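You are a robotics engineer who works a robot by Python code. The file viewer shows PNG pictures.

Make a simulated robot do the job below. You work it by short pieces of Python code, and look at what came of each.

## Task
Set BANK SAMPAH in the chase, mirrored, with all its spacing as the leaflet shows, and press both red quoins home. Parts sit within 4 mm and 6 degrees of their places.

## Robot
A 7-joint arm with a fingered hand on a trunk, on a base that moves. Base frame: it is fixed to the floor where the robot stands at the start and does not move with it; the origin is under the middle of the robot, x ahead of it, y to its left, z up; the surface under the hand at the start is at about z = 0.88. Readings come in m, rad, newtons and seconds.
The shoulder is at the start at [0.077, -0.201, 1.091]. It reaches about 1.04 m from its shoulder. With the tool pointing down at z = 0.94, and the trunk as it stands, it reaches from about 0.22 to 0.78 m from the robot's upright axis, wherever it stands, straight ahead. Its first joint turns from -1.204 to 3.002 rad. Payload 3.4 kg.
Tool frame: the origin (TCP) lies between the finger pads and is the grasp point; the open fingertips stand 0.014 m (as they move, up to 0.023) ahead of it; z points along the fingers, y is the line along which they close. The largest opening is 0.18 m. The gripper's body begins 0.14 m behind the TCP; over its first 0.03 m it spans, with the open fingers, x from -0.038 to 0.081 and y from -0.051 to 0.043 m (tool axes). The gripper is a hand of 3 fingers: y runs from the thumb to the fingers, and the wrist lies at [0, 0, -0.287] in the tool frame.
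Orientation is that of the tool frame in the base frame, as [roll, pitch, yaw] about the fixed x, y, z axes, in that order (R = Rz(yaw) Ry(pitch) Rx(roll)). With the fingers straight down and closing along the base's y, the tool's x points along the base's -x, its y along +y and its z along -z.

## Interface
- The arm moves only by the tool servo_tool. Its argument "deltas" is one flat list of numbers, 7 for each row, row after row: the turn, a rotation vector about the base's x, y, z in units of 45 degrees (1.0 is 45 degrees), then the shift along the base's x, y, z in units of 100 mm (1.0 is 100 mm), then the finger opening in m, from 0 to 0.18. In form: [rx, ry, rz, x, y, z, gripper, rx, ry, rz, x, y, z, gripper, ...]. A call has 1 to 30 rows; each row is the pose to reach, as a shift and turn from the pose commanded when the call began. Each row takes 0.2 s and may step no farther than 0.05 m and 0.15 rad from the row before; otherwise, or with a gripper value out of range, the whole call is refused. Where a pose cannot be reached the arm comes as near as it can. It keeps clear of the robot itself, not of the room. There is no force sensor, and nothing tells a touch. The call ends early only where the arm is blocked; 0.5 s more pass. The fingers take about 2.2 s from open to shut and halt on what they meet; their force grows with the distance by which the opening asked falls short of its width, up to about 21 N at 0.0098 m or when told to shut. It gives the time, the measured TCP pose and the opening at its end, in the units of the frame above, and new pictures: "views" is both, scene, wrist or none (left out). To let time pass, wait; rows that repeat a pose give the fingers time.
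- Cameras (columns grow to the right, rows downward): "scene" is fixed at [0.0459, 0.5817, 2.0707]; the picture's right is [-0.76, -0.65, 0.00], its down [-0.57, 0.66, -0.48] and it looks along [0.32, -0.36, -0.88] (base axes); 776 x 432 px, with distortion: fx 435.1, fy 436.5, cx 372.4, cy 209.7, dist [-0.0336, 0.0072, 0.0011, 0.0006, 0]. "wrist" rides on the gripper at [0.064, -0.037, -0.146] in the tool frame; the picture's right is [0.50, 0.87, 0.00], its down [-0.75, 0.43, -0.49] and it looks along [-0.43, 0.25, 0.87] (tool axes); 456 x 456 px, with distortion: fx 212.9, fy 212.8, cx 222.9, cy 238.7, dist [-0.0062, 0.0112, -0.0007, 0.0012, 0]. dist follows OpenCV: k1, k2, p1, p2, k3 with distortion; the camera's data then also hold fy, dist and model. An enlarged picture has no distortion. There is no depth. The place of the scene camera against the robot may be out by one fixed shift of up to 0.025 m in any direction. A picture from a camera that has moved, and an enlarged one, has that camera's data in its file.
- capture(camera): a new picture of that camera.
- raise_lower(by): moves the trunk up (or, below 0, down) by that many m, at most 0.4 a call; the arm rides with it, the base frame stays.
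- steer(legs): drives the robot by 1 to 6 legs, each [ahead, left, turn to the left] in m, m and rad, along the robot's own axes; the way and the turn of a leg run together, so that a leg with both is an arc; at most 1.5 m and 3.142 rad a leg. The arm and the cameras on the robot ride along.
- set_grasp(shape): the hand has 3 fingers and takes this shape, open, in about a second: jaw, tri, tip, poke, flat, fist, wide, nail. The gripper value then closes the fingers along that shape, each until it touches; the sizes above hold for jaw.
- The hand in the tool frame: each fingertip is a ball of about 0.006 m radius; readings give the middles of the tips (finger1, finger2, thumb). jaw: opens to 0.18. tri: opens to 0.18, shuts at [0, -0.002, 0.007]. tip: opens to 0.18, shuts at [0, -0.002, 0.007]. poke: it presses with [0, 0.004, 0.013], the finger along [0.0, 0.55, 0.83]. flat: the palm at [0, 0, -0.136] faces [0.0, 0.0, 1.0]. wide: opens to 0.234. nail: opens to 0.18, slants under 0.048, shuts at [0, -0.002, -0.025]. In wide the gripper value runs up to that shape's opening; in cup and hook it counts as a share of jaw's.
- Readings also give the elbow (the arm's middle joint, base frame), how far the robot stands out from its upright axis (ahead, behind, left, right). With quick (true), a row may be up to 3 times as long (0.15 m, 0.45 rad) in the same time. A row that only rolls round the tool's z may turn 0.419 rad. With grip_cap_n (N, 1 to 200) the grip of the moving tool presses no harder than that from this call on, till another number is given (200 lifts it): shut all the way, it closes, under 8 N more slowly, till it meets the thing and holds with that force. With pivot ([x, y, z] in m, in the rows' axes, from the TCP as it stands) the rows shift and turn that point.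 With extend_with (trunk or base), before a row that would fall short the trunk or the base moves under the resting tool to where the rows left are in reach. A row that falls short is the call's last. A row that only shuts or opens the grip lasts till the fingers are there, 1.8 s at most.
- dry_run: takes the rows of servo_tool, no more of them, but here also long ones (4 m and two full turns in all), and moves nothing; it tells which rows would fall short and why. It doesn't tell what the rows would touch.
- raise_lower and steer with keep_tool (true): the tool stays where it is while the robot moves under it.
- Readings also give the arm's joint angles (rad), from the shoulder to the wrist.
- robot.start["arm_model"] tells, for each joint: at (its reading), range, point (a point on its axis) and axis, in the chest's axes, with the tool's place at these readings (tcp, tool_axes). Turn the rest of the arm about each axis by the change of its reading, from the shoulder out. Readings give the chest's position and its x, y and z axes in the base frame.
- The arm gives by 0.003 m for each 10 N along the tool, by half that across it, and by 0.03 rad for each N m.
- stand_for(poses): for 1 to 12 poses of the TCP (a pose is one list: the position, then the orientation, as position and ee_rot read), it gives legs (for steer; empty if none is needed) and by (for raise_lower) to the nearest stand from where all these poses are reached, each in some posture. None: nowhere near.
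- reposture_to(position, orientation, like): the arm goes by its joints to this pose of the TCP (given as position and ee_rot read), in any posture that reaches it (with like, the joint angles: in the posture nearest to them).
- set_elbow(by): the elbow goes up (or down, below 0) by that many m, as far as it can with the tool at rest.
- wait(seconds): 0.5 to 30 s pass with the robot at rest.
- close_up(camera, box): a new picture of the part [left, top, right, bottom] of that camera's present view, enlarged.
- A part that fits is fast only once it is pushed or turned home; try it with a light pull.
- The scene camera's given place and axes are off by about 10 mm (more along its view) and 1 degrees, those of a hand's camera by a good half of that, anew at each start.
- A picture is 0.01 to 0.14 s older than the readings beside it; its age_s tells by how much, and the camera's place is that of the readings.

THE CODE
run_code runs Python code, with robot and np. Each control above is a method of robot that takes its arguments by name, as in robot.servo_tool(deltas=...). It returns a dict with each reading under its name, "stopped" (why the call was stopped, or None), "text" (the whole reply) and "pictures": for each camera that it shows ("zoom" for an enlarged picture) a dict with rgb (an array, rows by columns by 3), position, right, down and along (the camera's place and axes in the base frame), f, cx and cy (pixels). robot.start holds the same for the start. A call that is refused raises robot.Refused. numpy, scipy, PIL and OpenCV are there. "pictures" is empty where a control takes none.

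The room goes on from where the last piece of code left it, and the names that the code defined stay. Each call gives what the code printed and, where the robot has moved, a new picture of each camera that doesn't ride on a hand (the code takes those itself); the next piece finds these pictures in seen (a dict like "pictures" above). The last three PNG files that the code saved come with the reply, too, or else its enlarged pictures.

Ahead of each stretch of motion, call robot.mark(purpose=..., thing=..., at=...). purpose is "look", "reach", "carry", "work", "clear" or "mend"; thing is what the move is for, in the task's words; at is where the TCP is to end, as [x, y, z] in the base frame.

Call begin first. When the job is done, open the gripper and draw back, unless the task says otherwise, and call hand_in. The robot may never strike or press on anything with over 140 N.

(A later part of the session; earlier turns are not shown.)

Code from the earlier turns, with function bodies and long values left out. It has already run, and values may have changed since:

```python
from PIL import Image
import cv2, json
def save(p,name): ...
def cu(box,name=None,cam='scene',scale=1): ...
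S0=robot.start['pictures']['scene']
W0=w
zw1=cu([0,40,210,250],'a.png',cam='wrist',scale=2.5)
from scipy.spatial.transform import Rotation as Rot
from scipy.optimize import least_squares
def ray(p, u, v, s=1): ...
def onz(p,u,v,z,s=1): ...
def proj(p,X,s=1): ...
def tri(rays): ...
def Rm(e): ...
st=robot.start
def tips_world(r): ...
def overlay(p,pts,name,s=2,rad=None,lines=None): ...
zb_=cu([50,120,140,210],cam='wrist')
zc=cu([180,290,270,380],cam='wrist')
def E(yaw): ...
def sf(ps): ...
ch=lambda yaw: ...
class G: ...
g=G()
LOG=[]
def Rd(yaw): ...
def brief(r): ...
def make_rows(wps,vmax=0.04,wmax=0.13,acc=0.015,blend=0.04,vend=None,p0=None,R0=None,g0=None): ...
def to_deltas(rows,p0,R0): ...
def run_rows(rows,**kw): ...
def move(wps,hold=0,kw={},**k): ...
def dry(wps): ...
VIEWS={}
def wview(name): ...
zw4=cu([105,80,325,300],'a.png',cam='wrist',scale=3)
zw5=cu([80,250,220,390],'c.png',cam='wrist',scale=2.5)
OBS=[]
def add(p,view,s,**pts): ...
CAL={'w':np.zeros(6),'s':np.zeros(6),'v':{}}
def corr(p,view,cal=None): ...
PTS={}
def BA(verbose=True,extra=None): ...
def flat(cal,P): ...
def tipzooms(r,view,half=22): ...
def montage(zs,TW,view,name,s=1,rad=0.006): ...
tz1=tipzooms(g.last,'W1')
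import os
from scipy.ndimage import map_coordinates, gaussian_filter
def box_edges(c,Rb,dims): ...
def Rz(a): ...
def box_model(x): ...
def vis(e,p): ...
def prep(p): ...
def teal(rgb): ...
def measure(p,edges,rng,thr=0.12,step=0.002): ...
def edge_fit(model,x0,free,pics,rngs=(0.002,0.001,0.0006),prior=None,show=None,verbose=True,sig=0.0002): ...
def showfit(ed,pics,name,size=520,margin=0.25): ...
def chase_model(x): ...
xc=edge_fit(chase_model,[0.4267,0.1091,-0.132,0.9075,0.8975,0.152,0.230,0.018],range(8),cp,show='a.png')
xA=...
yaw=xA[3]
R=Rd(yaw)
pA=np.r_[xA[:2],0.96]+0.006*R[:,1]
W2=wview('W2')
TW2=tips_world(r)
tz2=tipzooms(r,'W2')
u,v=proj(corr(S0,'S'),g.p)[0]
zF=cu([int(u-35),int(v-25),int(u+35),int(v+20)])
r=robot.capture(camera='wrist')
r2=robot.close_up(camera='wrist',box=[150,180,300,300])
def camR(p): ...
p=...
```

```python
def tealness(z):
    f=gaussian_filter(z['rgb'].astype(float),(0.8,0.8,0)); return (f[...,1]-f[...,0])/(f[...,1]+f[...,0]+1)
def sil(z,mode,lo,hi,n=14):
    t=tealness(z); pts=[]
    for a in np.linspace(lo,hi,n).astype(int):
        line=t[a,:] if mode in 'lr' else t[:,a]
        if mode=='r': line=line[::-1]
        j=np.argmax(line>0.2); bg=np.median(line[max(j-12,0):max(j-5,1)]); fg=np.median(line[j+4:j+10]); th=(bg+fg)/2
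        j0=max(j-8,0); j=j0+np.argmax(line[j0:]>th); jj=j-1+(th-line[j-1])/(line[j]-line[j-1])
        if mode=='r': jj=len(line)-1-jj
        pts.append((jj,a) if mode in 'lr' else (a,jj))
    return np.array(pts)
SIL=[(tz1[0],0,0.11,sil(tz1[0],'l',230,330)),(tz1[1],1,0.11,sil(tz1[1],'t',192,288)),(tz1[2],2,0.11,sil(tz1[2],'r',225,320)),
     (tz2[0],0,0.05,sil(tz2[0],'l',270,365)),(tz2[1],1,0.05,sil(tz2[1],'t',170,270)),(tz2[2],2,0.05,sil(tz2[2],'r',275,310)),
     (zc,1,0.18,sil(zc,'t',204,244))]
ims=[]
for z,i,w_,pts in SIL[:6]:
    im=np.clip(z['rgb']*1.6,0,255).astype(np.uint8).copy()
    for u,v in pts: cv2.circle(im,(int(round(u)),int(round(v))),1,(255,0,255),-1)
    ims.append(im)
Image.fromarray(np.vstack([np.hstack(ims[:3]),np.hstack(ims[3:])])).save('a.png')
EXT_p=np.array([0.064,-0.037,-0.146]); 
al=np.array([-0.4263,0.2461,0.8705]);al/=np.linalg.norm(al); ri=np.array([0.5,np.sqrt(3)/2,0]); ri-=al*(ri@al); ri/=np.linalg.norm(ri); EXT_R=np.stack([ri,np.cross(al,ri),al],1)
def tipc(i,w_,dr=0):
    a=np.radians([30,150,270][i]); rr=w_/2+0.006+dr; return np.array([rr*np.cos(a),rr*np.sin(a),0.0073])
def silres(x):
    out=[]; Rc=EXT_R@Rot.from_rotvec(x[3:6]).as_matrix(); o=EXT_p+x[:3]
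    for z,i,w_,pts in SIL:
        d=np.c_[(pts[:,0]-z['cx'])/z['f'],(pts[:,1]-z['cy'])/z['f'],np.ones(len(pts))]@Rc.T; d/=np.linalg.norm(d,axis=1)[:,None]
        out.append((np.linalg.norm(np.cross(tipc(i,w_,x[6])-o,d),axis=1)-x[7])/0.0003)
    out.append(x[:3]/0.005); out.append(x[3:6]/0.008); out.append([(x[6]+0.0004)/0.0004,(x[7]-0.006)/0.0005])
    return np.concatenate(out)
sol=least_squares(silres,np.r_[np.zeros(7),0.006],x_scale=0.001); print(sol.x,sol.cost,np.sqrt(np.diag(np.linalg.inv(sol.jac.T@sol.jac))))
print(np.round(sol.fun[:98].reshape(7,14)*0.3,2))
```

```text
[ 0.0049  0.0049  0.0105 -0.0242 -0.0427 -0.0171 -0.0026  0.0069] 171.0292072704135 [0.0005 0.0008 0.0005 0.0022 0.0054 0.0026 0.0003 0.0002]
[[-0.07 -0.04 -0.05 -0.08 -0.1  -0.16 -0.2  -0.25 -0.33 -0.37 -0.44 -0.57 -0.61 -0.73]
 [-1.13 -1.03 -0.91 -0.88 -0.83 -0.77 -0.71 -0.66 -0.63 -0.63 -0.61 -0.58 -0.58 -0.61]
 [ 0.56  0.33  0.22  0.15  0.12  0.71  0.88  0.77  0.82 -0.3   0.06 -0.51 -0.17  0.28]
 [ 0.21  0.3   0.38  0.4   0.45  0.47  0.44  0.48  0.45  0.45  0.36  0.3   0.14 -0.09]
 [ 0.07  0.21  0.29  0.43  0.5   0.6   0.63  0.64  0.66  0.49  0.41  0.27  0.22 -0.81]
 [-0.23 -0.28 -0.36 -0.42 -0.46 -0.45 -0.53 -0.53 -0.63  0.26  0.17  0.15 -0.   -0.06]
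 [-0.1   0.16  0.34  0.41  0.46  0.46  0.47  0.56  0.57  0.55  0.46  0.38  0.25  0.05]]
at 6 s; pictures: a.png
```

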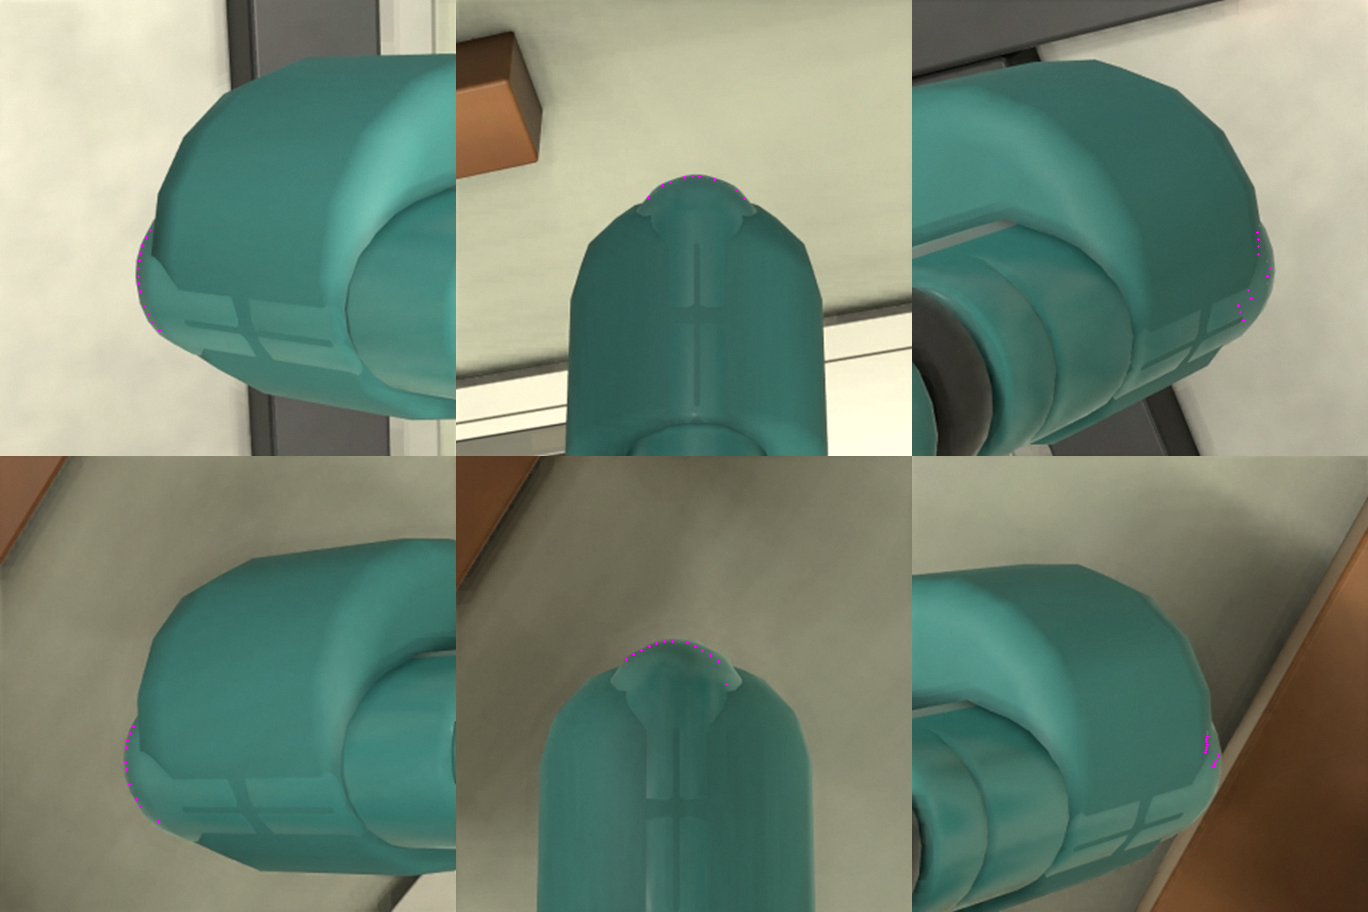

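```python
def puck_pts(i,w_,phi,Rp,d,a0,a1,n=32):
    a=np.radians([30,150,270][i]); er=np.array([np.cos(a),np.sin(a),0]); ez=np.array([0,0,1.]); et=np.cross(ez,er)
    ax=ez*np.cos(phi)-er*np.sin(phi); out=er*np.cos(phi)+ez*np.sin(phi); c=tipc(i,w_,-0.0004)+d*out
    t=np.linspace(0,2*np.pi,n,endpoint=False); ring=Rp*(np.cos(t)[:,None]*out+np.sin(t)[:,None]*et)
    return np.vstack([c+ax*a0+ring,c+ax*a1+ring])
# hand-picked silhouette points of the caps (native px of the 456 zooms)
PS=[(tz1[0],0,0.11,0,[(155,195),(184,137),(225,93),(305,57),(440,55),(265,392),(410,418)]),
    (tz1[1],1,0.11,0,[(132,245),(114,300),(112,420),(347,245),(366,300),(370,420),(180,205),(298,205)]),
    (tz1[2],2,0.11,0,[(183,60),(265,90),(313,133),(343,190),(130,63),(20,84),(300,362),(130,444)]),
    (tz2[0],0,0.05,1,[(138,245),(152,185),(182,143),(252,103),(405,83),(260,414),(400,418)]),
    (tz2[1],1,0.05,1,[(99,250),(84,310),(82,440),(336,250),(355,310),(358,440),(150,213),(285,213)]),
    (tz2[2],2,0.05,1,[(168,108),(240,140),(274,180),(298,240),(100,108),(10,118),(255,386),(70,450)]),
    (zb_,2,0.18,2,np.array([(381,264),(455,257),(545,279),(610,323),(654,378),(236,357),(201,430),(205,505),(258,590)])/2),
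    (zc,1,0.18,2,np.array([(326,372),(333,270),(348,210),(385,170),(520,175),(550,215),(563,270),(569,372),(335,418),(555,425)])/2)]
def camproj(z,X,x):
    Rc=EXT_R@Rot.from_rotvec(x[3:6]).as_matrix(); c=(X-(EXT_p+x[:3]))@Rc
    return np.c_[c[:,0]/c[:,2]*z['f']+z['cx'],c[:,1]/c[:,2]*z['f']+z['cy']]
def pres(x):
    out=[]
    for z,i,w_,k,pts in PS:
        uv=camproj(z,puck_pts(i,w_,x[10+k],*x[6:10],n=64),x)
        from scipy.spatial import ConvexHull
        eq=ConvexHull(uv).equations; pts=np.array(pts,float)
        out.append((pts@eq[:,:2].T+eq[:,2]).max(1)/z['f']*0.17/0.0003)
    out.append(x[:3]/0.004); out.append(x[3:6]/0.006)
    return np.concatenate(out)
sol=least_squares(pres,[0,0,0,0,0,0,0.012,0.006,0.003,-0.015,0.5,0.65,0.1],x_scale=[.001]*6+[.001]*4+[.01]*3,loss='soft_l1'); xp=sol.x; print(xp,sol.cost); print(np.sqrt(np.diag(np.linalg.inv(sol.jac.T@sol.jac))))
ims=[]
for z,i,w_,k,pts in PS:
    im=np.clip(z['rgb']*1.6,0,255).astype(np.uint8).copy()
    for u,v in camproj(z,puck_pts(i,w_,xp[10+k],*xp[6:10]),xp): cv2.circle(im,(int(round(u)),int(round(v))),2,(255,0,255),-1)
    u,v=camproj(z,tipc(i,w_,-0.0004)[None],xp)[0]; cv2.circle(im,(int(u),int(v)),int(0.006*z['f']/((tipc(i,w_)-EXT_p)@EXT_R[:,2])),(255,255,0),1)
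    ims.append(cv2.resize(im,(380,380)))
    print(w_,'lowest',puck_pts(i,w_,xp[10+k],*xp[6:10])[:,2].max())
Image.fromarray(np.vstack([np.hstack(ims[:4]),np.hstack(ims[4:])])).save('a.png')
```

```text
[-0.0021  0.0007  0.0003  0.0182 -0.0019  0.0077  0.0111  0.0028  0.0002 -0.0178  0.2832  0.4522 -0.2281] 69.40864209378005
[0.0013 0.0009 0.0012 0.0044 0.0055 0.0025 0.0002 0.0009 0.0009 0.0011 0.0466 0.0243 0.0196]
0.11 lowest 0.011392144143300144
0.11 lowest 0.011392144143300144
0.11 lowest 0.011392144143300144
0.05 lowest 0.013557604399636854
0.05 lowest 0.013557604399636854
0.05 lowest 0.013557604399636854
0.18 lowest 0.009407939059296168
0.18 lowest 0.009407939059296168
at 6 s; pictures: a.png
```

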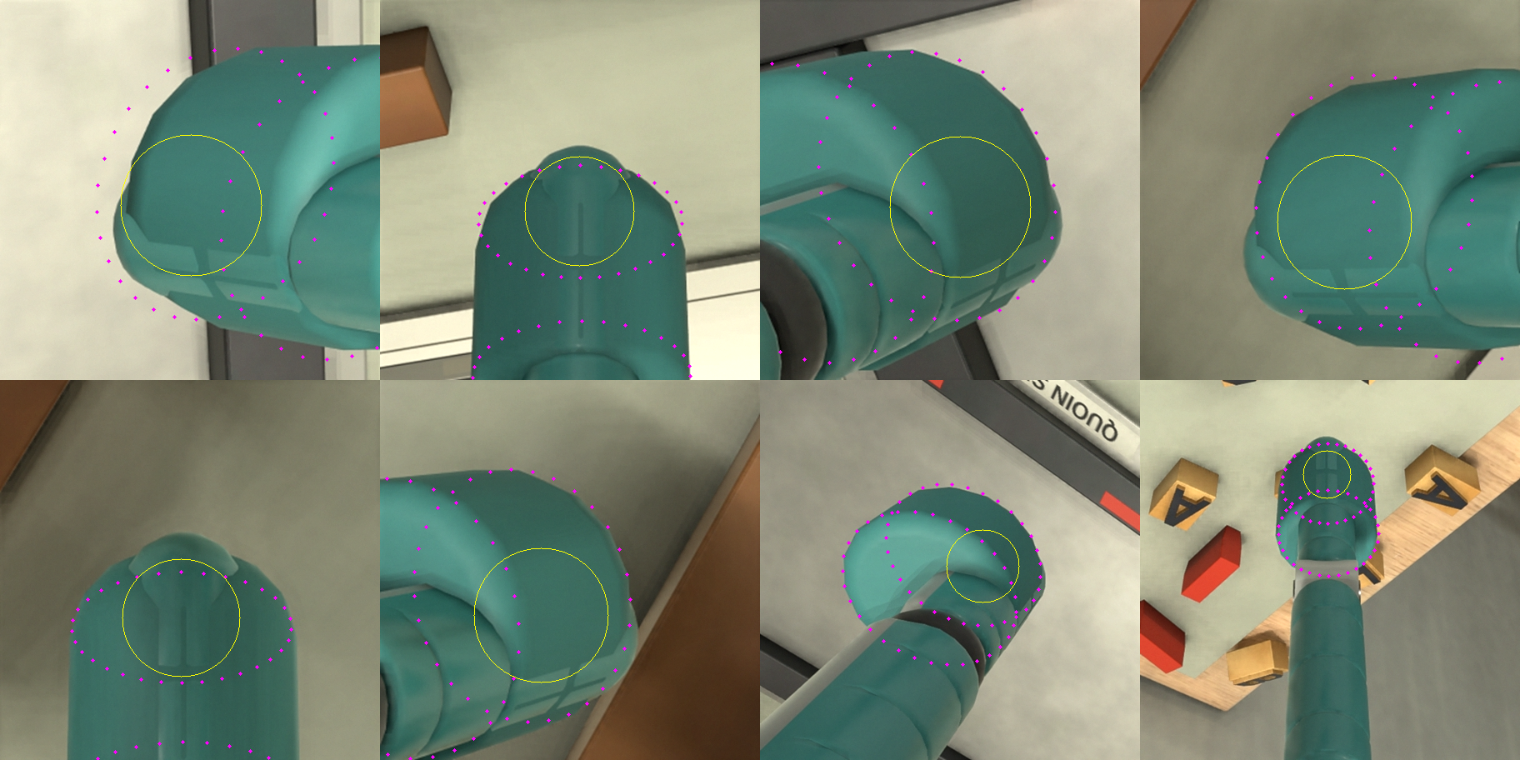

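```python
zw6=cu([0,0,310,290],cam='wrist')
zw7=cu([160,75,305,285],cam='wrist')
zw8=cu([90,290,270,420],'b.png',cam='wrist',scale=2.5)
zG=cu([305,135,455,290]); zH=cu([385,70,525,190],'c.png',scale=2)
zE2=cu([310,172,440,282]); zA2=cu([350,135,420,190])
VIEWS['W0']['cmd']=(np.array(st['position']),Rd(np.pi)); VIEWS['W1']['cmd']=(np.array([0.39,0.12,1.08]),Rd(0.72*np.pi)); VIEWS['W2']['cmd']=(g.p.copy(),g.R.copy())
def tool_from_cam(q,ext):
    # q: corrected picture ; ext: CAL['w']
    Rt=camR(q)@(EXT_R@Rot.from_rotvec(ext[3:]).as_matrix()).T
    return q['position']-Rt@(EXT_p+EXT_R@ext[:3]),Rt
def joint_fit(objs,views,rngs=(0.003,0.0015,0.0008),cam=True,extra=None,pts=True):
    """objs: list of dict(model,x,free,pics=[(p,view)])"""
    for v in views: CAL['v'].setdefault(v,np.zeros(6))
    names=sorted({o[5] for o in OBS if len({x[1] for x in OBS if x[5]==o[5]})>1 and o[5] in ('leafL','leafR','matFL','matBL','spot','spot2','q1a','q1b','q1c','q1d')}) if pts else []
    obs=[o for o in OBS if o[5] in names]
    def pack(): return np.concatenate([CAL['w'],CAL['s']]+[CAL['v'][v] for v in views]+[o['x'][o['free']] for o in objs]+[PTS[n] for n in names])
    def unpack(x):
        cal={'w':x[:6],'s':x[6:12],'v':dict(CAL['v'])}; k=12
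        for v in views: cal['v'][v]=x[k:k+6]; k+=6
        xs=[]
        for o in objs:
            xx=o['x'].copy(); xx[o['free']]=x[k:k+len(o['free'])]; k+=len(o['free']); xs.append(xx)
        return cal,xs,dict(zip(names,x[k:].reshape(-1,3)))
    for rng in rngs:
        ms=[]
        for o in objs:
            l=[]
            for p,v in o['pics']:
                prep(p); q=corr(p,v); m=measure(q,o['model'](o['x']),rng); p['_m']=q['_m']
                l.append(None if not m else tuple(np.array([a[k] for a in m]) for k in range(5)))
            ms.append(l)
        def res(x):
            cal,xs,P=unpack(x); out=[]
            for o,xx,l in zip(objs,xs,ms):
                ed=o['model'](xx); A=np.array([e[0] for e in ed]);B=np.array([e[1] for e in ed])
                for (p,v),m in zip(o['pics'],l):
                    if m is None: continue
                    X=A[m[0]]+m[1][:,None]*(B-A)[m[0]]
                    e=((proj(corr(p,v,cal),X)-m[2])*m[3]).sum(1)*m[4]/0.0002
                    out.append(0.35*np.sign(e)*np.sqrt(np.log1p(e*e)))
            for o in obs: out.append((proj(corr(o[0],o[1],cal),P[o[5]],o[4])[0]-o[2:4])/2.0)
            out.append(cal['w'][3:]/0.008); out.append((EXT_R@cal['w'][:3]-[-0.001,0.0005,0.0])/[0.003,0.003,0.0015]); out.append(cal['s']/np.r_[[0.02]*3,[0.015]*3])
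            for v in views:
                V=VIEWS[v]; out.append(cal['v'][v]/np.r_[[0.0012]*3,[0.0015]*3])
                tp,tR=tool_from_cam(corr(V,v,cal),cal['w'])
                out.append((tp-V['tcp'])/0.0012); out.append(Rot.from_matrix(tR@Rm(V['rot']).T).as_rotvec()/0.0015)
                if v!='W0': out.append((tp-V['cmd'][0])/0.001)
            if extra: out.append(extra(cal,xs,P))
            return np.concatenate(out)
        sol=least_squares(res,pack(),x_scale=0.001,max_nfev=15); cal,xs,P=unpack(sol.x)
        CAL.update(cal); PTS.update(P)
        for o,xx in zip(objs,xs): o['x']=xx
    print('cost',sol.cost,'w',CAL['w'],'tool-frame offset',EXT_R@CAL['w'][:3],'s',CAL['s'])
    print('sd',np.sqrt(np.diag(np.linalg.inv(sol.jac.T@sol.jac)))[:12])
    for v in views:
        V=VIEWS[v]; tp,tR=tool_from_cam(corr(V,v),CAL['w']); print(v,CAL['v'][v],'tcp',tp,'-read',tp-V['tcp'],'-cmd',tp-V['cmd'][0],Rot.from_matrix(tR@V['cmd'][1].T).as_rotvec())
    for o in objs: print(o['x'])
oC=dict(model=chase_model,x=xc.copy(),free=list(range(8)),pics=[(zw1,'W0'),(zw4,'W1'),(zw6,'W2'),(zE2,'S')])
oA=dict(model=box_model,x=xA.copy(),free=list(range(7)),pics=[(zw1,'W0'),(zw5,'W1'),(zw7,'W2'),(zA2,'S')])
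joint_fit([oC,oA],['W0','W1','W2'],rngs=(0.004,0.002,0.001,0.0007))
showfit(box_model(oA['x'])+chase_model(oC['x'])[:0],[corr(p,v) for p,v in oA['pics'][1:]],'a.png',margin=0.05)
```

```text
cost 60.15370083341333 w [-0.0016 -0.0009 -0.0007  0.0031 -0.0042  0.0031] tool-frame offset [ 0.0002 -0.0019 -0.0002] s [0.0089 0.0128 0.0252 0.0108 0.0102 0.0109]
sd [0.0013 0.0014 0.0015 0.0017 0.0025 0.0041 0.0035 0.0028 0.0044 0.0018 0.0027 0.0041]
W0 [ 0.0004  0.001   0.0006 -0.     -0.001  -0.001 ] tcp [0.2933 0.315  1.1758] -read [-0.0009 -0.0007  0.0004] -cmd [-0.0009 -0.0007  0.0004] [-0.0001  0.0021  0.0009]
W1 [-0.0004  0.0004  0.0007  0.0012  0.0008  0.0004] tcp [0.3894 0.1202 1.0808] -read [ 0.0002 -0.0008 -0.0002] -cmd [-0.0006  0.0002  0.0008] [ 0.0044  0.0012 -0.0002]
W2 [ 0.0018 -0.0008  0.0004 -0.0002  0.0004 -0.0001] tcp [ 0.5444 -0.0767  0.9597] -read [ 0.0007 -0.0015  0.0002] -cmd [-0.0013  0.0008 -0.0003] [0.0044 0.003  0.0002]
[ 0.4252  0.1078 -0.1387  0.9077  0.8971  0.1524  0.2294  0.0177]
[ 0.5355 -0.0771  0.8891  1.4685  0.2095  0.0197  0.015 ]
at 6 s; pictures: b.png, c.png, a.png
```

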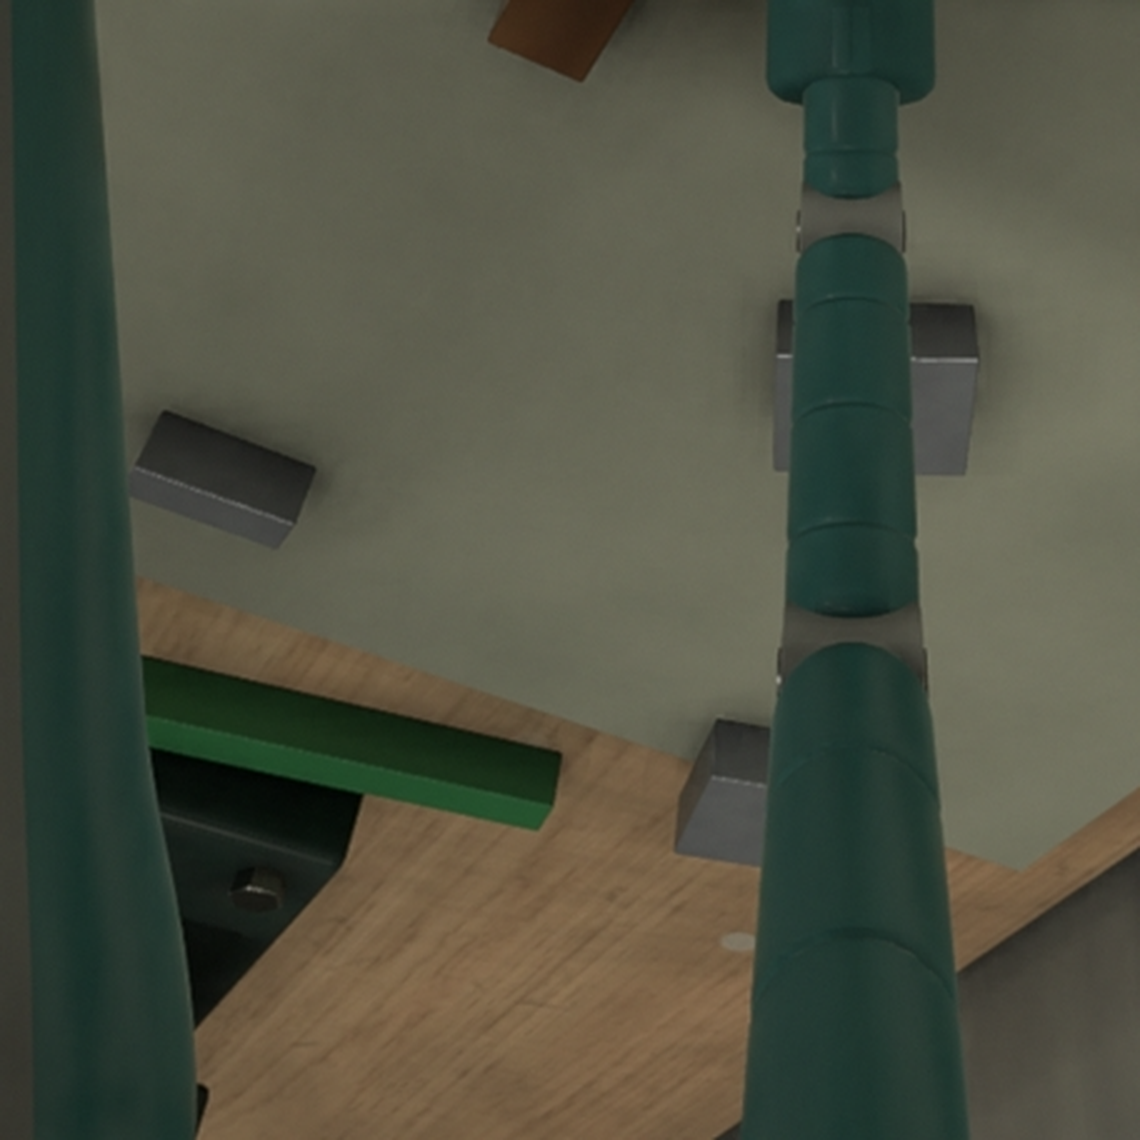

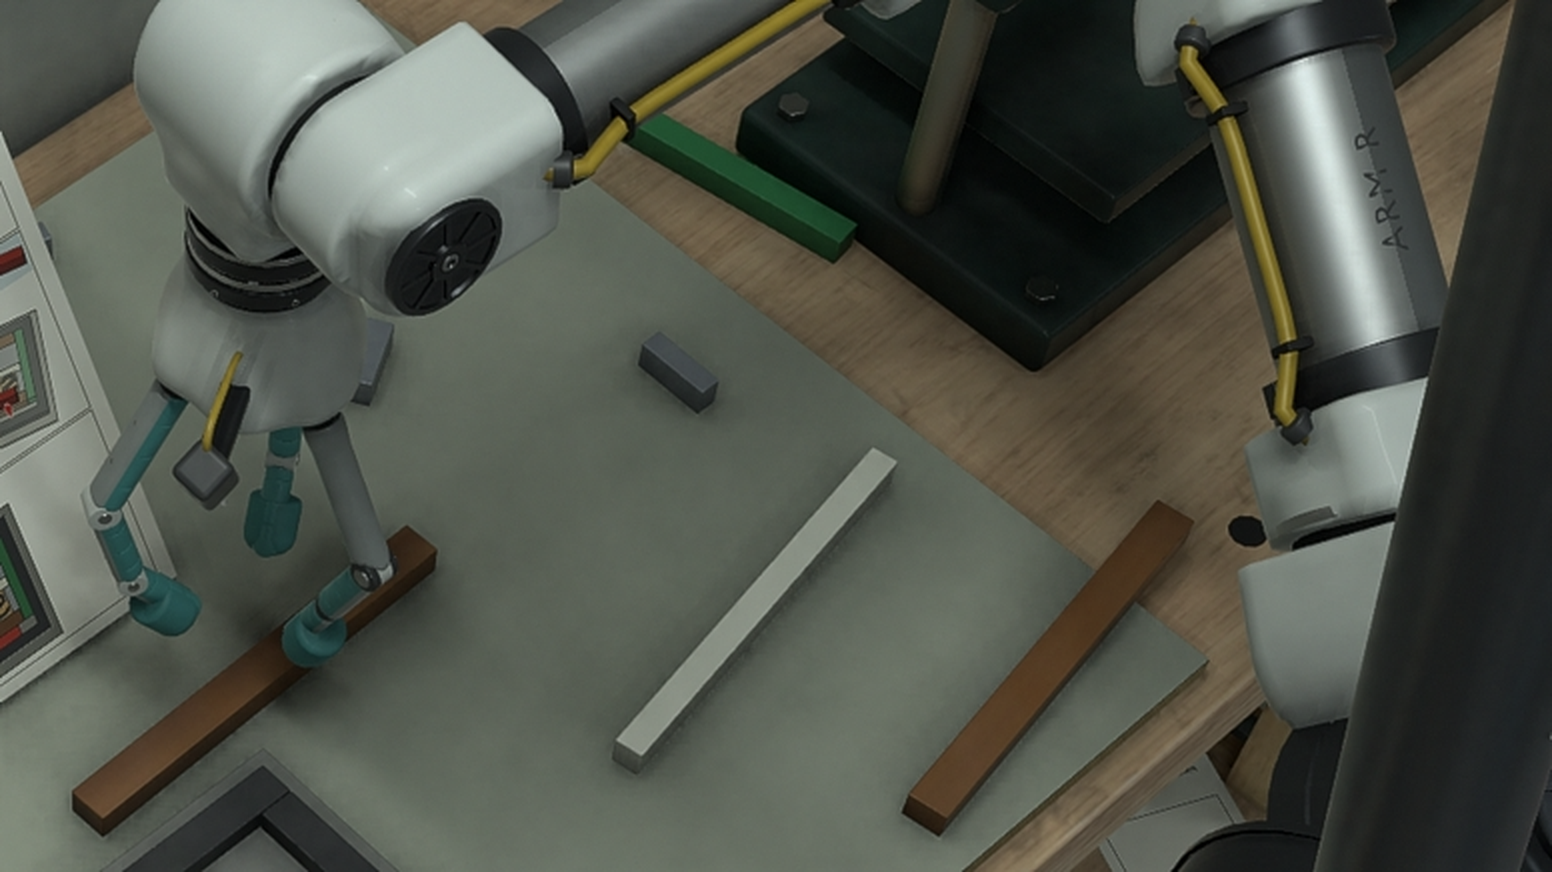

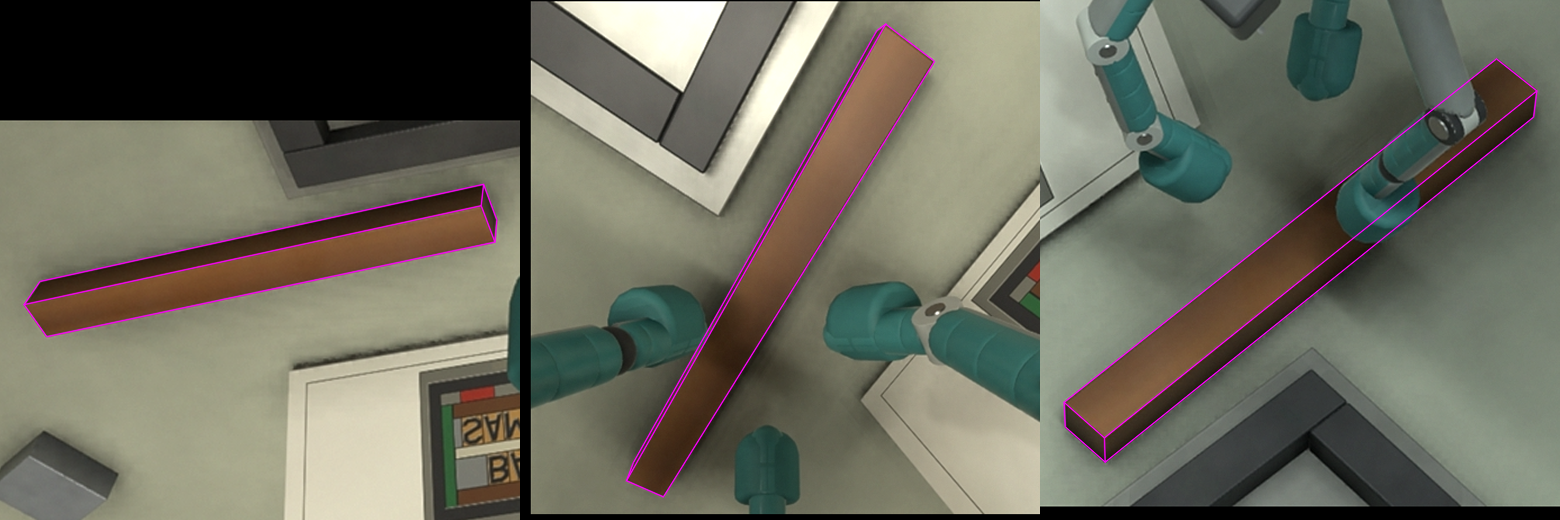

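```python
xA=oA['x']; xc=oC['x']
R=Rd(1.472); pg=np.r_[xA[:2],0.9068]+0.0053*R[:,1]+[0.001,-0.0005,0]
rows=make_rows([(pg+[0,0,0.02],R,0.05),(pg,R,0.05,0.015)]); rows+=[rows[-1],(pg,R,0.0),(pg,R,0.0)]
r=run_rows(rows,grip_cap_n=10); brief(r); print(g.p)
def wview(name):
    r=robot.capture(camera='wrist'); p=r['pictures']['wrist']; p['tcp']=np.array(g.last['position']); p['rot']=np.array(g.last['ee_rot']); p['cmd']=(g.p.copy(),g.R.copy()); p['tips']=np.array(g.last['fingertips']); VIEWS[name]=p; return p
W3=wview('W3'); overlay(W3,None,'a.png',s=2)
zw9=cu([165,165,285,285],'b.png',cam='wrist',scale=2)
def szoom(X,hw=30,name=None,scale=1.5):
    u,v=proj(corr(S0,'S'),X)[0]; return cu([int(u-hw),int(v-hw*0.56),int(u+hw),int(v+hw*0.56)],name,scale=scale)
zS3=szoom(g.p,30,'c.png')
```

```text
t 8.6 pos [0.5409, -0.0762, 0.9073] rot [-3.138, -0.004, 1.477] w 0.0239 stop None
 tips [[0.0096, 0.008, 0.0064], [-0.0147, 0.0079, 0.0062], [-0.0004, -0.0212, 0.0073]] q [2.306, 0.609, -1.883, 2.073, 1.965, -1.379, 1.45] base [0.005, -0.0024, -0.001] elbow [0.3662, -0.3963, 1.2525]
[ 0.5417 -0.0781  0.9068]
at 9 s; pictures: scene, a.png, b.png, c.png
```

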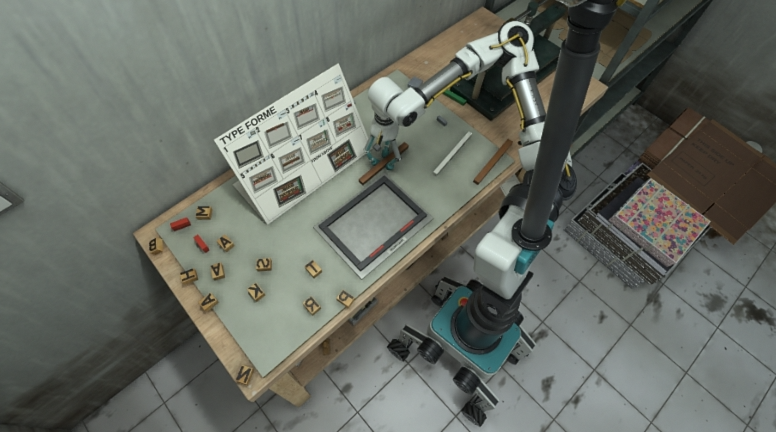

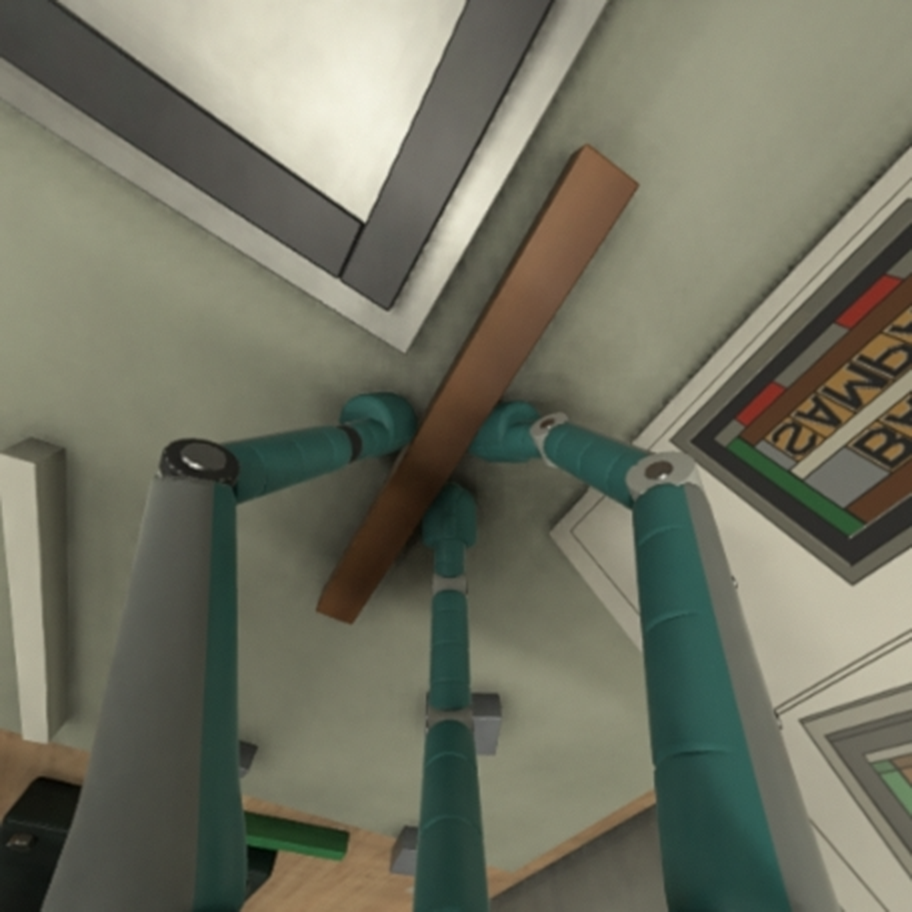

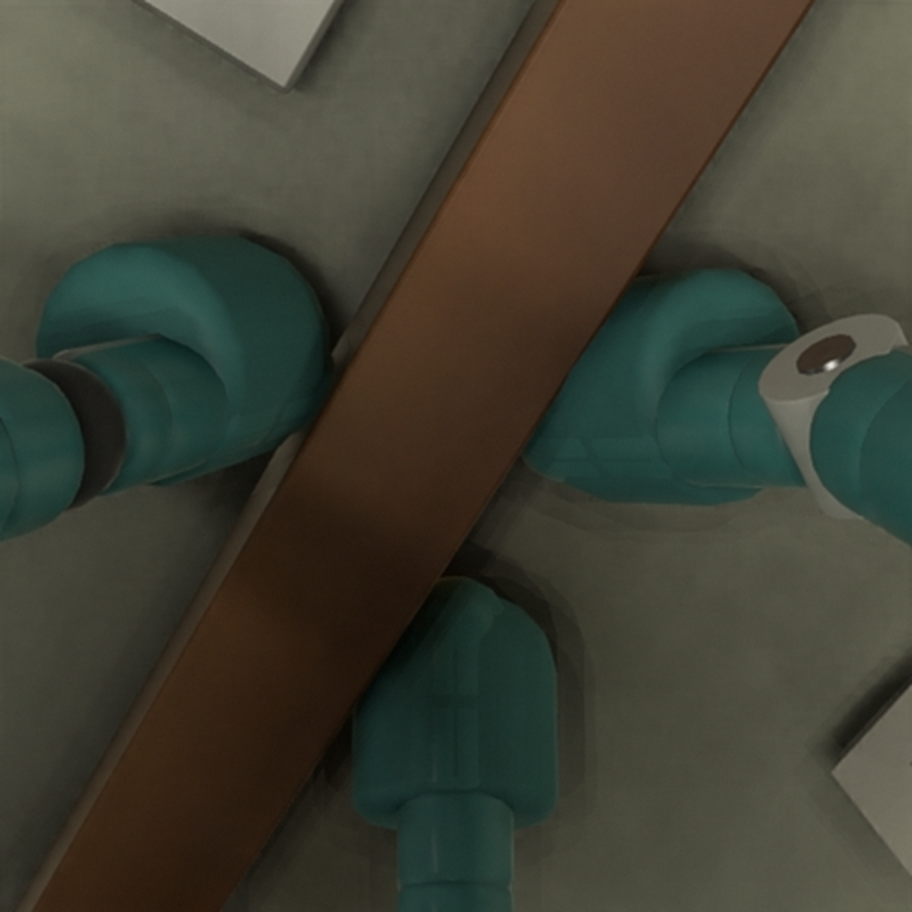

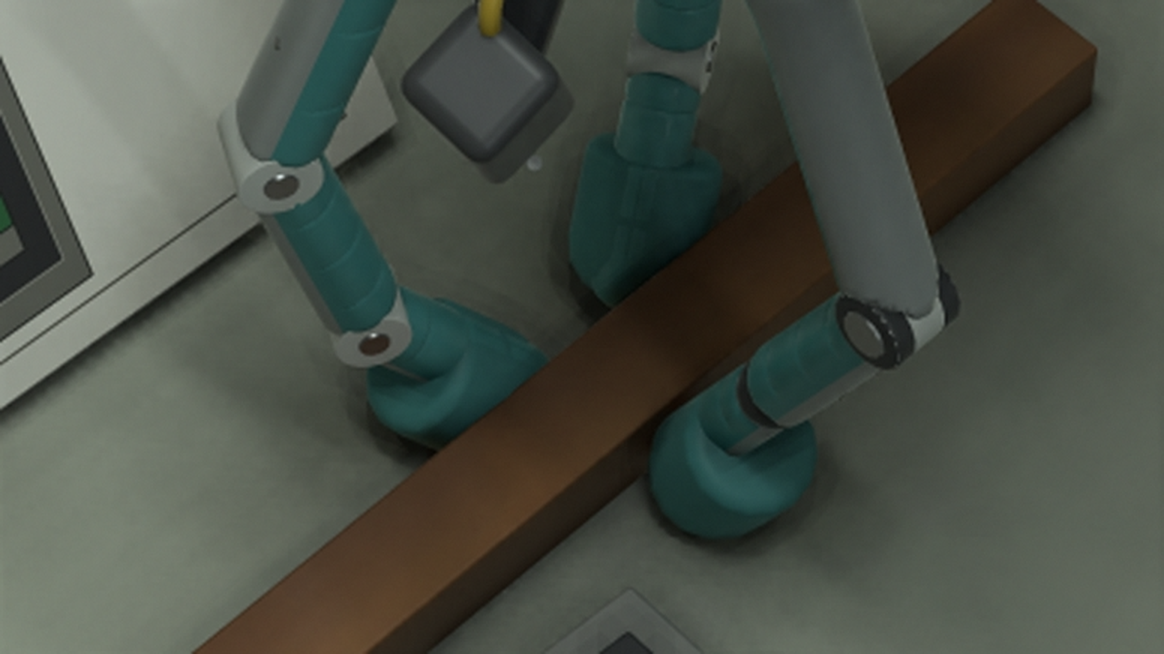

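```python
zw10=cu([150,65,330,320],cam='wrist'); zw11=cu([0,0,310,200],cam='wrist'); zA3=cu([350,135,420,190])
oC['pics'].append((zw11,'W3'))
oA3=dict(model=box_model,x=oA['x'].copy(),free=[0,1,2,3,4,5,6],pics=[(zw10,'W3'),(zA3,'S')])
def ex(cal,xs,P): return np.r_[(xs[1][[2,4,5,6]]-xs[2][[2,4,5,6]])/0.0001,(xs[1][4]-0.210)/0.0005]
joint_fit([oC,oA,oA3],['W0','W1','W2','W3'],rngs=(0.004,0.002,0.001,0.0007),extra=ex)
def intool(x,view):
    tp,tR=tool_from_cam(corr(VIEWS[view],view),CAL['w']); Rb=Rz(x[3])
    if len(x)>7: Rb=Rb@Rot.from_euler('xy',x[7:9]).as_matrix()
    return tR.T@(np.array([x[0],x[1],x[2]+x[6]/2])-tp),tR.T@Rb
print(intool(oA3['x'],'W3'))
showfit(box_model(oA3['x']),[corr(p,v) for p,v in oA3['pics']],'a.png',margin=0.05)
```

```text
cost 71.74742691606474 w [-0.0011 -0.001  -0.0007  0.0025 -0.0041  0.0033] tool-frame offset [ 0.0005 -0.0016 -0.0002] s [0.0091 0.013  0.0234 0.0108 0.0098 0.0117]
sd [0.0009 0.0014 0.0015 0.0016 0.0024 0.0039 0.0033 0.0026 0.0027 0.0017 0.0026 0.004 ]
W0 [ 0.0004  0.0012  0.0005 -0.     -0.001  -0.001 ] tcp [0.2934 0.3151 1.1759] -read [-0.0008 -0.0006  0.0005] -cmd [-0.0008 -0.0006  0.0005] [-0.0001  0.002   0.0008]
W1 [-0.0004  0.0003  0.0006  0.0013  0.0006  0.0006] tcp [0.3893 0.1202 1.0808] -read [ 0.0001 -0.0008 -0.0002] -cmd [-0.0007  0.0002  0.0008] [ 0.0044  0.0013 -0.0005]
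W2 [ 0.0017 -0.0008  0.0005 -0.0002  0.0003  0.0001] tcp [ 0.5443 -0.0768  0.9596] -read [ 0.0006 -0.0016  0.0001] -cmd [-0.0015  0.0006 -0.0004] [0.0043 0.003  0.    ]
W3 [ 0.001   0.0003  0.0008  0.0006  0.0007 -0.0002] tcp [ 0.5412 -0.0771  0.9073] -read [ 0.0003 -0.0009 -0.    ] -cmd [-0.0005  0.001   0.0005] [0.0034 0.0029 0.0058]
[ 0.4254  0.1081 -0.1393  0.9073  0.8966  0.1527  0.2297  0.0177]
[ 0.5358 -0.0772  0.8885  1.4681  0.2099  0.0197  0.0151]
[ 0.5348 -0.0775  0.8885  1.4789  0.2099  0.0198  0.0151]
(array([-0.001 , -0.0063,  0.0113]), array([[ 1.    , -0.0011,  0.0031],
       [-0.0011, -1.    , -0.0032],
       [ 0.0031,  0.0032, -1.    ]]))
at 9 s; pictures: a.png
```

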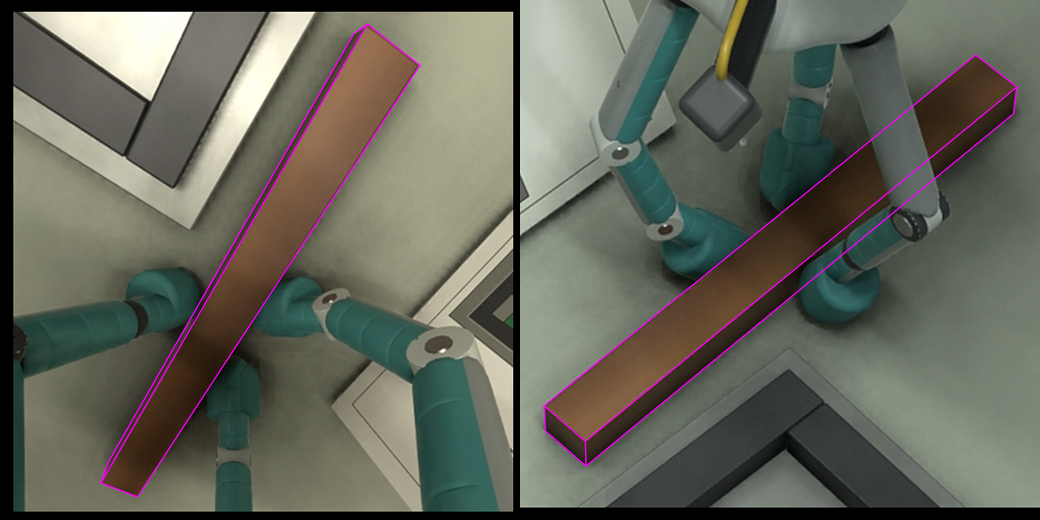

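```python
xc=oC['x'].copy()
def CW(u,v,z=0,xc_=None):
    c=xc if xc_ is None else xc_; e1=np.array([np.cos(c[2]),np.sin(c[2]),0]); e2=np.array([-np.sin(c[2]),np.cos(c[2]),0])
    return np.array([c[0],c[1],c[4]+z/1000])+e1*(c[5]/2-v/1000)+e2*(c[6]/2-u/1000)
def WC(X,xc_=None):
    c=xc if xc_ is None else xc_; e1=np.array([np.cos(c[2]),np.sin(c[2]),0]); e2=np.array([-np.sin(c[2]),np.cos(c[2]),0]); d=np.array(X)-[c[0],c[1],c[4]]
    return np.array([c[6]/2-d@e2,c[5]/2-d@e1,d[2]])*1000
held=intool(oA3['x'],'W3')
R=Rd(xc[2]+np.pi/2); tgt=CW(107.5,12,7.5+25)-R@held[0]; print(tgt)
robot.mark(purpose='carry',thing='brown bar',at=list(map(float,tgt-[0,0,0.019])))
g.grip=0.0
r=move([(g.p+[0,0,0.045],None,0,0.02),(tgt+[0,0,0.012],R,0),(tgt,R,0)],vmax=0.035); brief(r); print(g.p)
W4=wview('W4'); overlay(W4,None,'a.png',s=2)
```

```text
[0.4965 0.1066 0.9404]
t 11.0 pos [0.4964, 0.1079, 0.9429] rot [3.14, -0.003, 1.433] w 0.0225 stop None
 tips [[0.0039, 0.0057, 0.0048], [-0.0075, 0.0064, 0.0051], [-0.0004, -0.0212, 0.0073]] q [2.339, 0.192, -1.758, 1.895, 2.091, -1.346, 1.728] base [0.005, -0.0024, -0.001] elbow [0.4022, -0.2424, 1.2928]
[0.4965 0.1066 0.9404]
at 11 s; pictures: scene, a.png
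```

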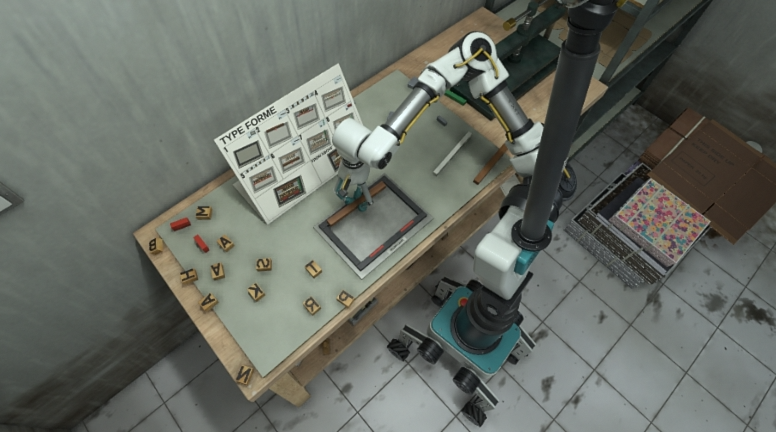

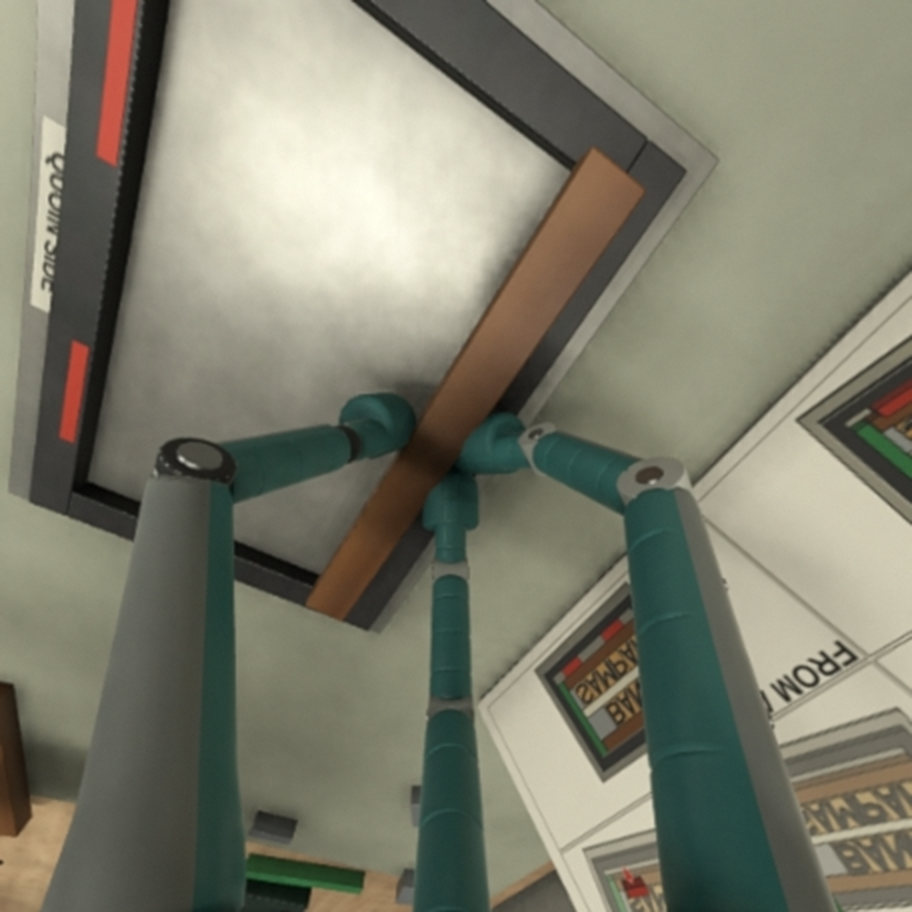

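```python
def locate(view,items,rngs=(0.004,0.002,0.001,0.0006),verbose=True):
    """items: list of (pic, edges); fits the view's pose"""
    d=CAL['v'].setdefault(view,np.zeros(6)).copy()
    for rng in rngs:
        ms=[]
        for p,ed in items:
            prep(p); q=corr(p,view); m=measure(q,ed,rng); p['_m']=q['_m']
            if m: ms.append((p,np.array([ed[a[0]][0]+a[1]*(ed[a[0]][1]-ed[a[0]][0]) for a in m]),*[np.array([a[k] for a in m]) for k in (2,3,4)]))
        def res(d):
            cal=dict(CAL); cal['v']={view:d}
            return np.concatenate([((proj(corr(p,view,cal),X)-uv)*n).sum(1)*sc/0.0002 for p,X,uv,n,sc in ms]+[d/np.r_[[0.002]*3,[0.001]*3]])
        sol=least_squares(res,d,x_scale=0.001,loss='cauchy'); d=sol.x; CAL['v'][view]=d
    V=VIEWS[view]; tp,tR=tool_from_cam(corr(V,view),CAL['w'])
    if verbose: print(view,'n',sum(len(m[1]) for m in ms),'med %.2f'%(np.median(np.abs(sol.fun))*0.2),d,'tcp',tp,'-cmd',tp-V['cmd'][0],Rot.from_matrix(tR@V['cmd'][1].T).as_rotvec())
    return tp,tR
zw12=cu([0,0,360,330],cam='wrist'); zw13=cu([140,65,335,320],cam='wrist'); zS4=cu([315,170,400,240])
tp,tR=locate('W4',[(zw12,chase_model(xc))])
c0=tp+tR@held[0]
xb=edge_fit(box_model,[c0[0],c0[1],c0[2]-0.0075,xc[2]+np.pi/2,0.21,0.0198,0.015,0,0],[0,1,2,3,7,8],[corr(zw13,'W4'),corr(zS4,'S')],rngs=(0.004,0.002,0.001,0.0006),prior=[.01,.01,.01,.1,.2,.1])
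showfit(box_model(xb)+chase_model(xc),[corr(zw12,'W4'),corr(zS4,'S')],'a.png',margin=0.0,size=760)
print(intool(xb,'W4')); print(WC([xb[0],xb[1],xb[2]]),xb[3]-xc[2]-np.pi/2)
```

```text
W4 n 222 med 0.09 [ 0.0026  0.0014 -0.0014  0.     -0.0019 -0.0005] tcp [0.4965 0.1073 0.943 ] -cmd [-0.      0.0007  0.0026] [0.004  0.0002 0.0019]
n [104, 116] med|r| mm 0.12 x [ 0.4887  0.1068  0.924   1.401   0.21    0.0198  0.015  -0.049  -0.0153]
(array([-0.0016, -0.0076,  0.0114]), array([[ 0.9994,  0.033 , -0.0097],
       [ 0.0325, -0.9982, -0.0502],
       [-0.0113,  0.0499, -0.9987]]))
[107.3445  13.452   27.391 ] -0.030540367382779987
at 11 s; pictures: a.png
```

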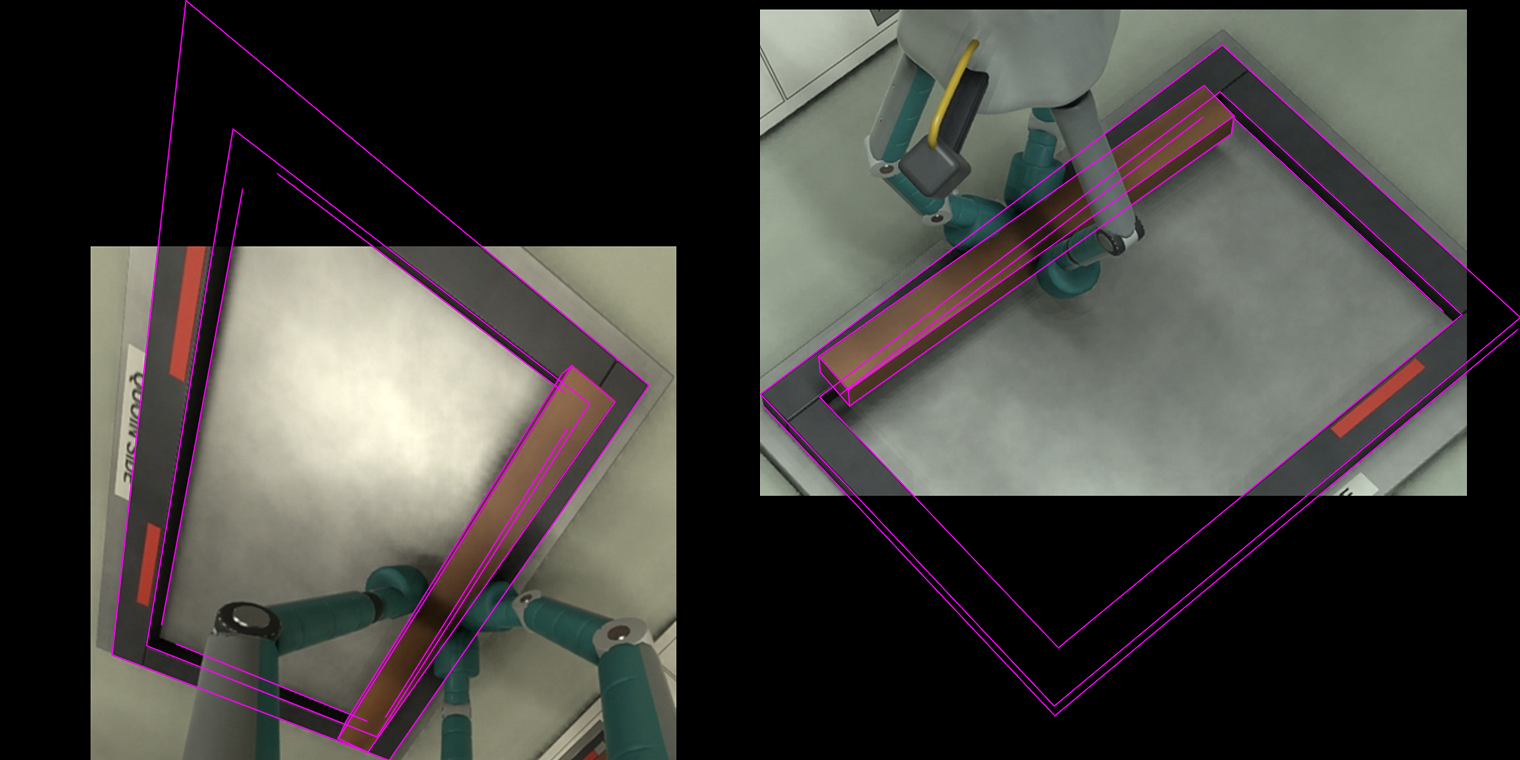

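```python
def rel_target(xb,u,v,zb,yaw_des,tp,tR,dz_bias=0.0):
    """command pose that takes held box xb (seen with the tool truly at tp) to (u,v,bottom zb)"""
    dR=Rz(yaw_des-xb[3]); cb=np.array([xb[0],xb[1],xb[2]]); new=CW(u,v,zb)+dR@(tp-cb)
    return g.p+(new-tp)+[0,0,dz_bias],dR@g.R
yd=xc[2]+np.pi/2
p1,R1=rel_target(xb,107.5,12.5,9,yd,tp,tR,0.0015); p2,R2=rel_target(xb,107.3,12,3.2,yd,tp,tR,0.0018); p3,R3=rel_target(xb,106.3,10.0,3.2,yd,tp,tR,0.0018)
print(p1,p2,p3)
rows=make_rows([(p1+[0,0,0.008],R1,0,0.012),(p2,R2,0,0.008),(p3,R3,0,0.002)]); rows+=[rows[-1]]
r=run_rows(rows); brief(r)
W5=wview('W5'); zw14=cu([0,0,360,330],cam='wrist'); zw15=cu([140,65,335,320],cam='wrist'); zS5=cu([315,170,400,240])
tp5,tR5=locate('W5',[(zw14,chase_model(xc))])
c0=CW(106.3,10,3)
xb5=edge_fit(box_model,[c0[0],c0[1],c0[2],yd,0.21,0.0198,0.015,-0.04,-0.01],[0,1,2,3,7,8],[corr(zw15,'W5'),corr(zS5,'S')],rngs=(0.002,0.001,0.0006),prior=[.01,.01,.01,.1,.2,.1])
showfit(box_model(xb5),[corr(zw15,'W5'),corr(zS5,'S')],'a.png',margin=0.05,size=760)
print(WC(xb5[:3]),xb5[3]-yd)
```

```text
[0.4974 0.1065 0.9235] [0.498  0.1066 0.918 ] [0.5001 0.1074 0.918 ]
t 12.0 pos [0.4975, 0.1082, 0.9237] rot [3.138, -0.007, 1.459] w 0.0243 stop None
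 tips [[0.0027, 0.0047, 0.0044], [-0.0092, 0.0045, 0.004], [-0.001, -0.0237, 0.007]] q [2.306, 0.188, -1.775, 1.906, 2.049, -1.323, 1.714] base [0.0051, -0.0024, -0.001] elbow [0.4086, -0.2422, 1.2811]
W5 n 192 med 0.11 [ 0.0005  0.0006  0.0012  0.0027 -0.0001 -0.0002] tcp [0.499  0.1074 0.924 ] -cmd [-0.0011  0.      0.006 ] [ 0.0087 -0.0041 -0.0013]
n [98, 84] med|r| mm 0.23 x [ 0.4914  0.1079  0.9015  1.4017  0.21    0.0198  0.015  -0.0338 -0.0119]
[105.8502  10.951    4.9003] -0.029789134260346684
at 12 s; pictures: scene, a.png
```

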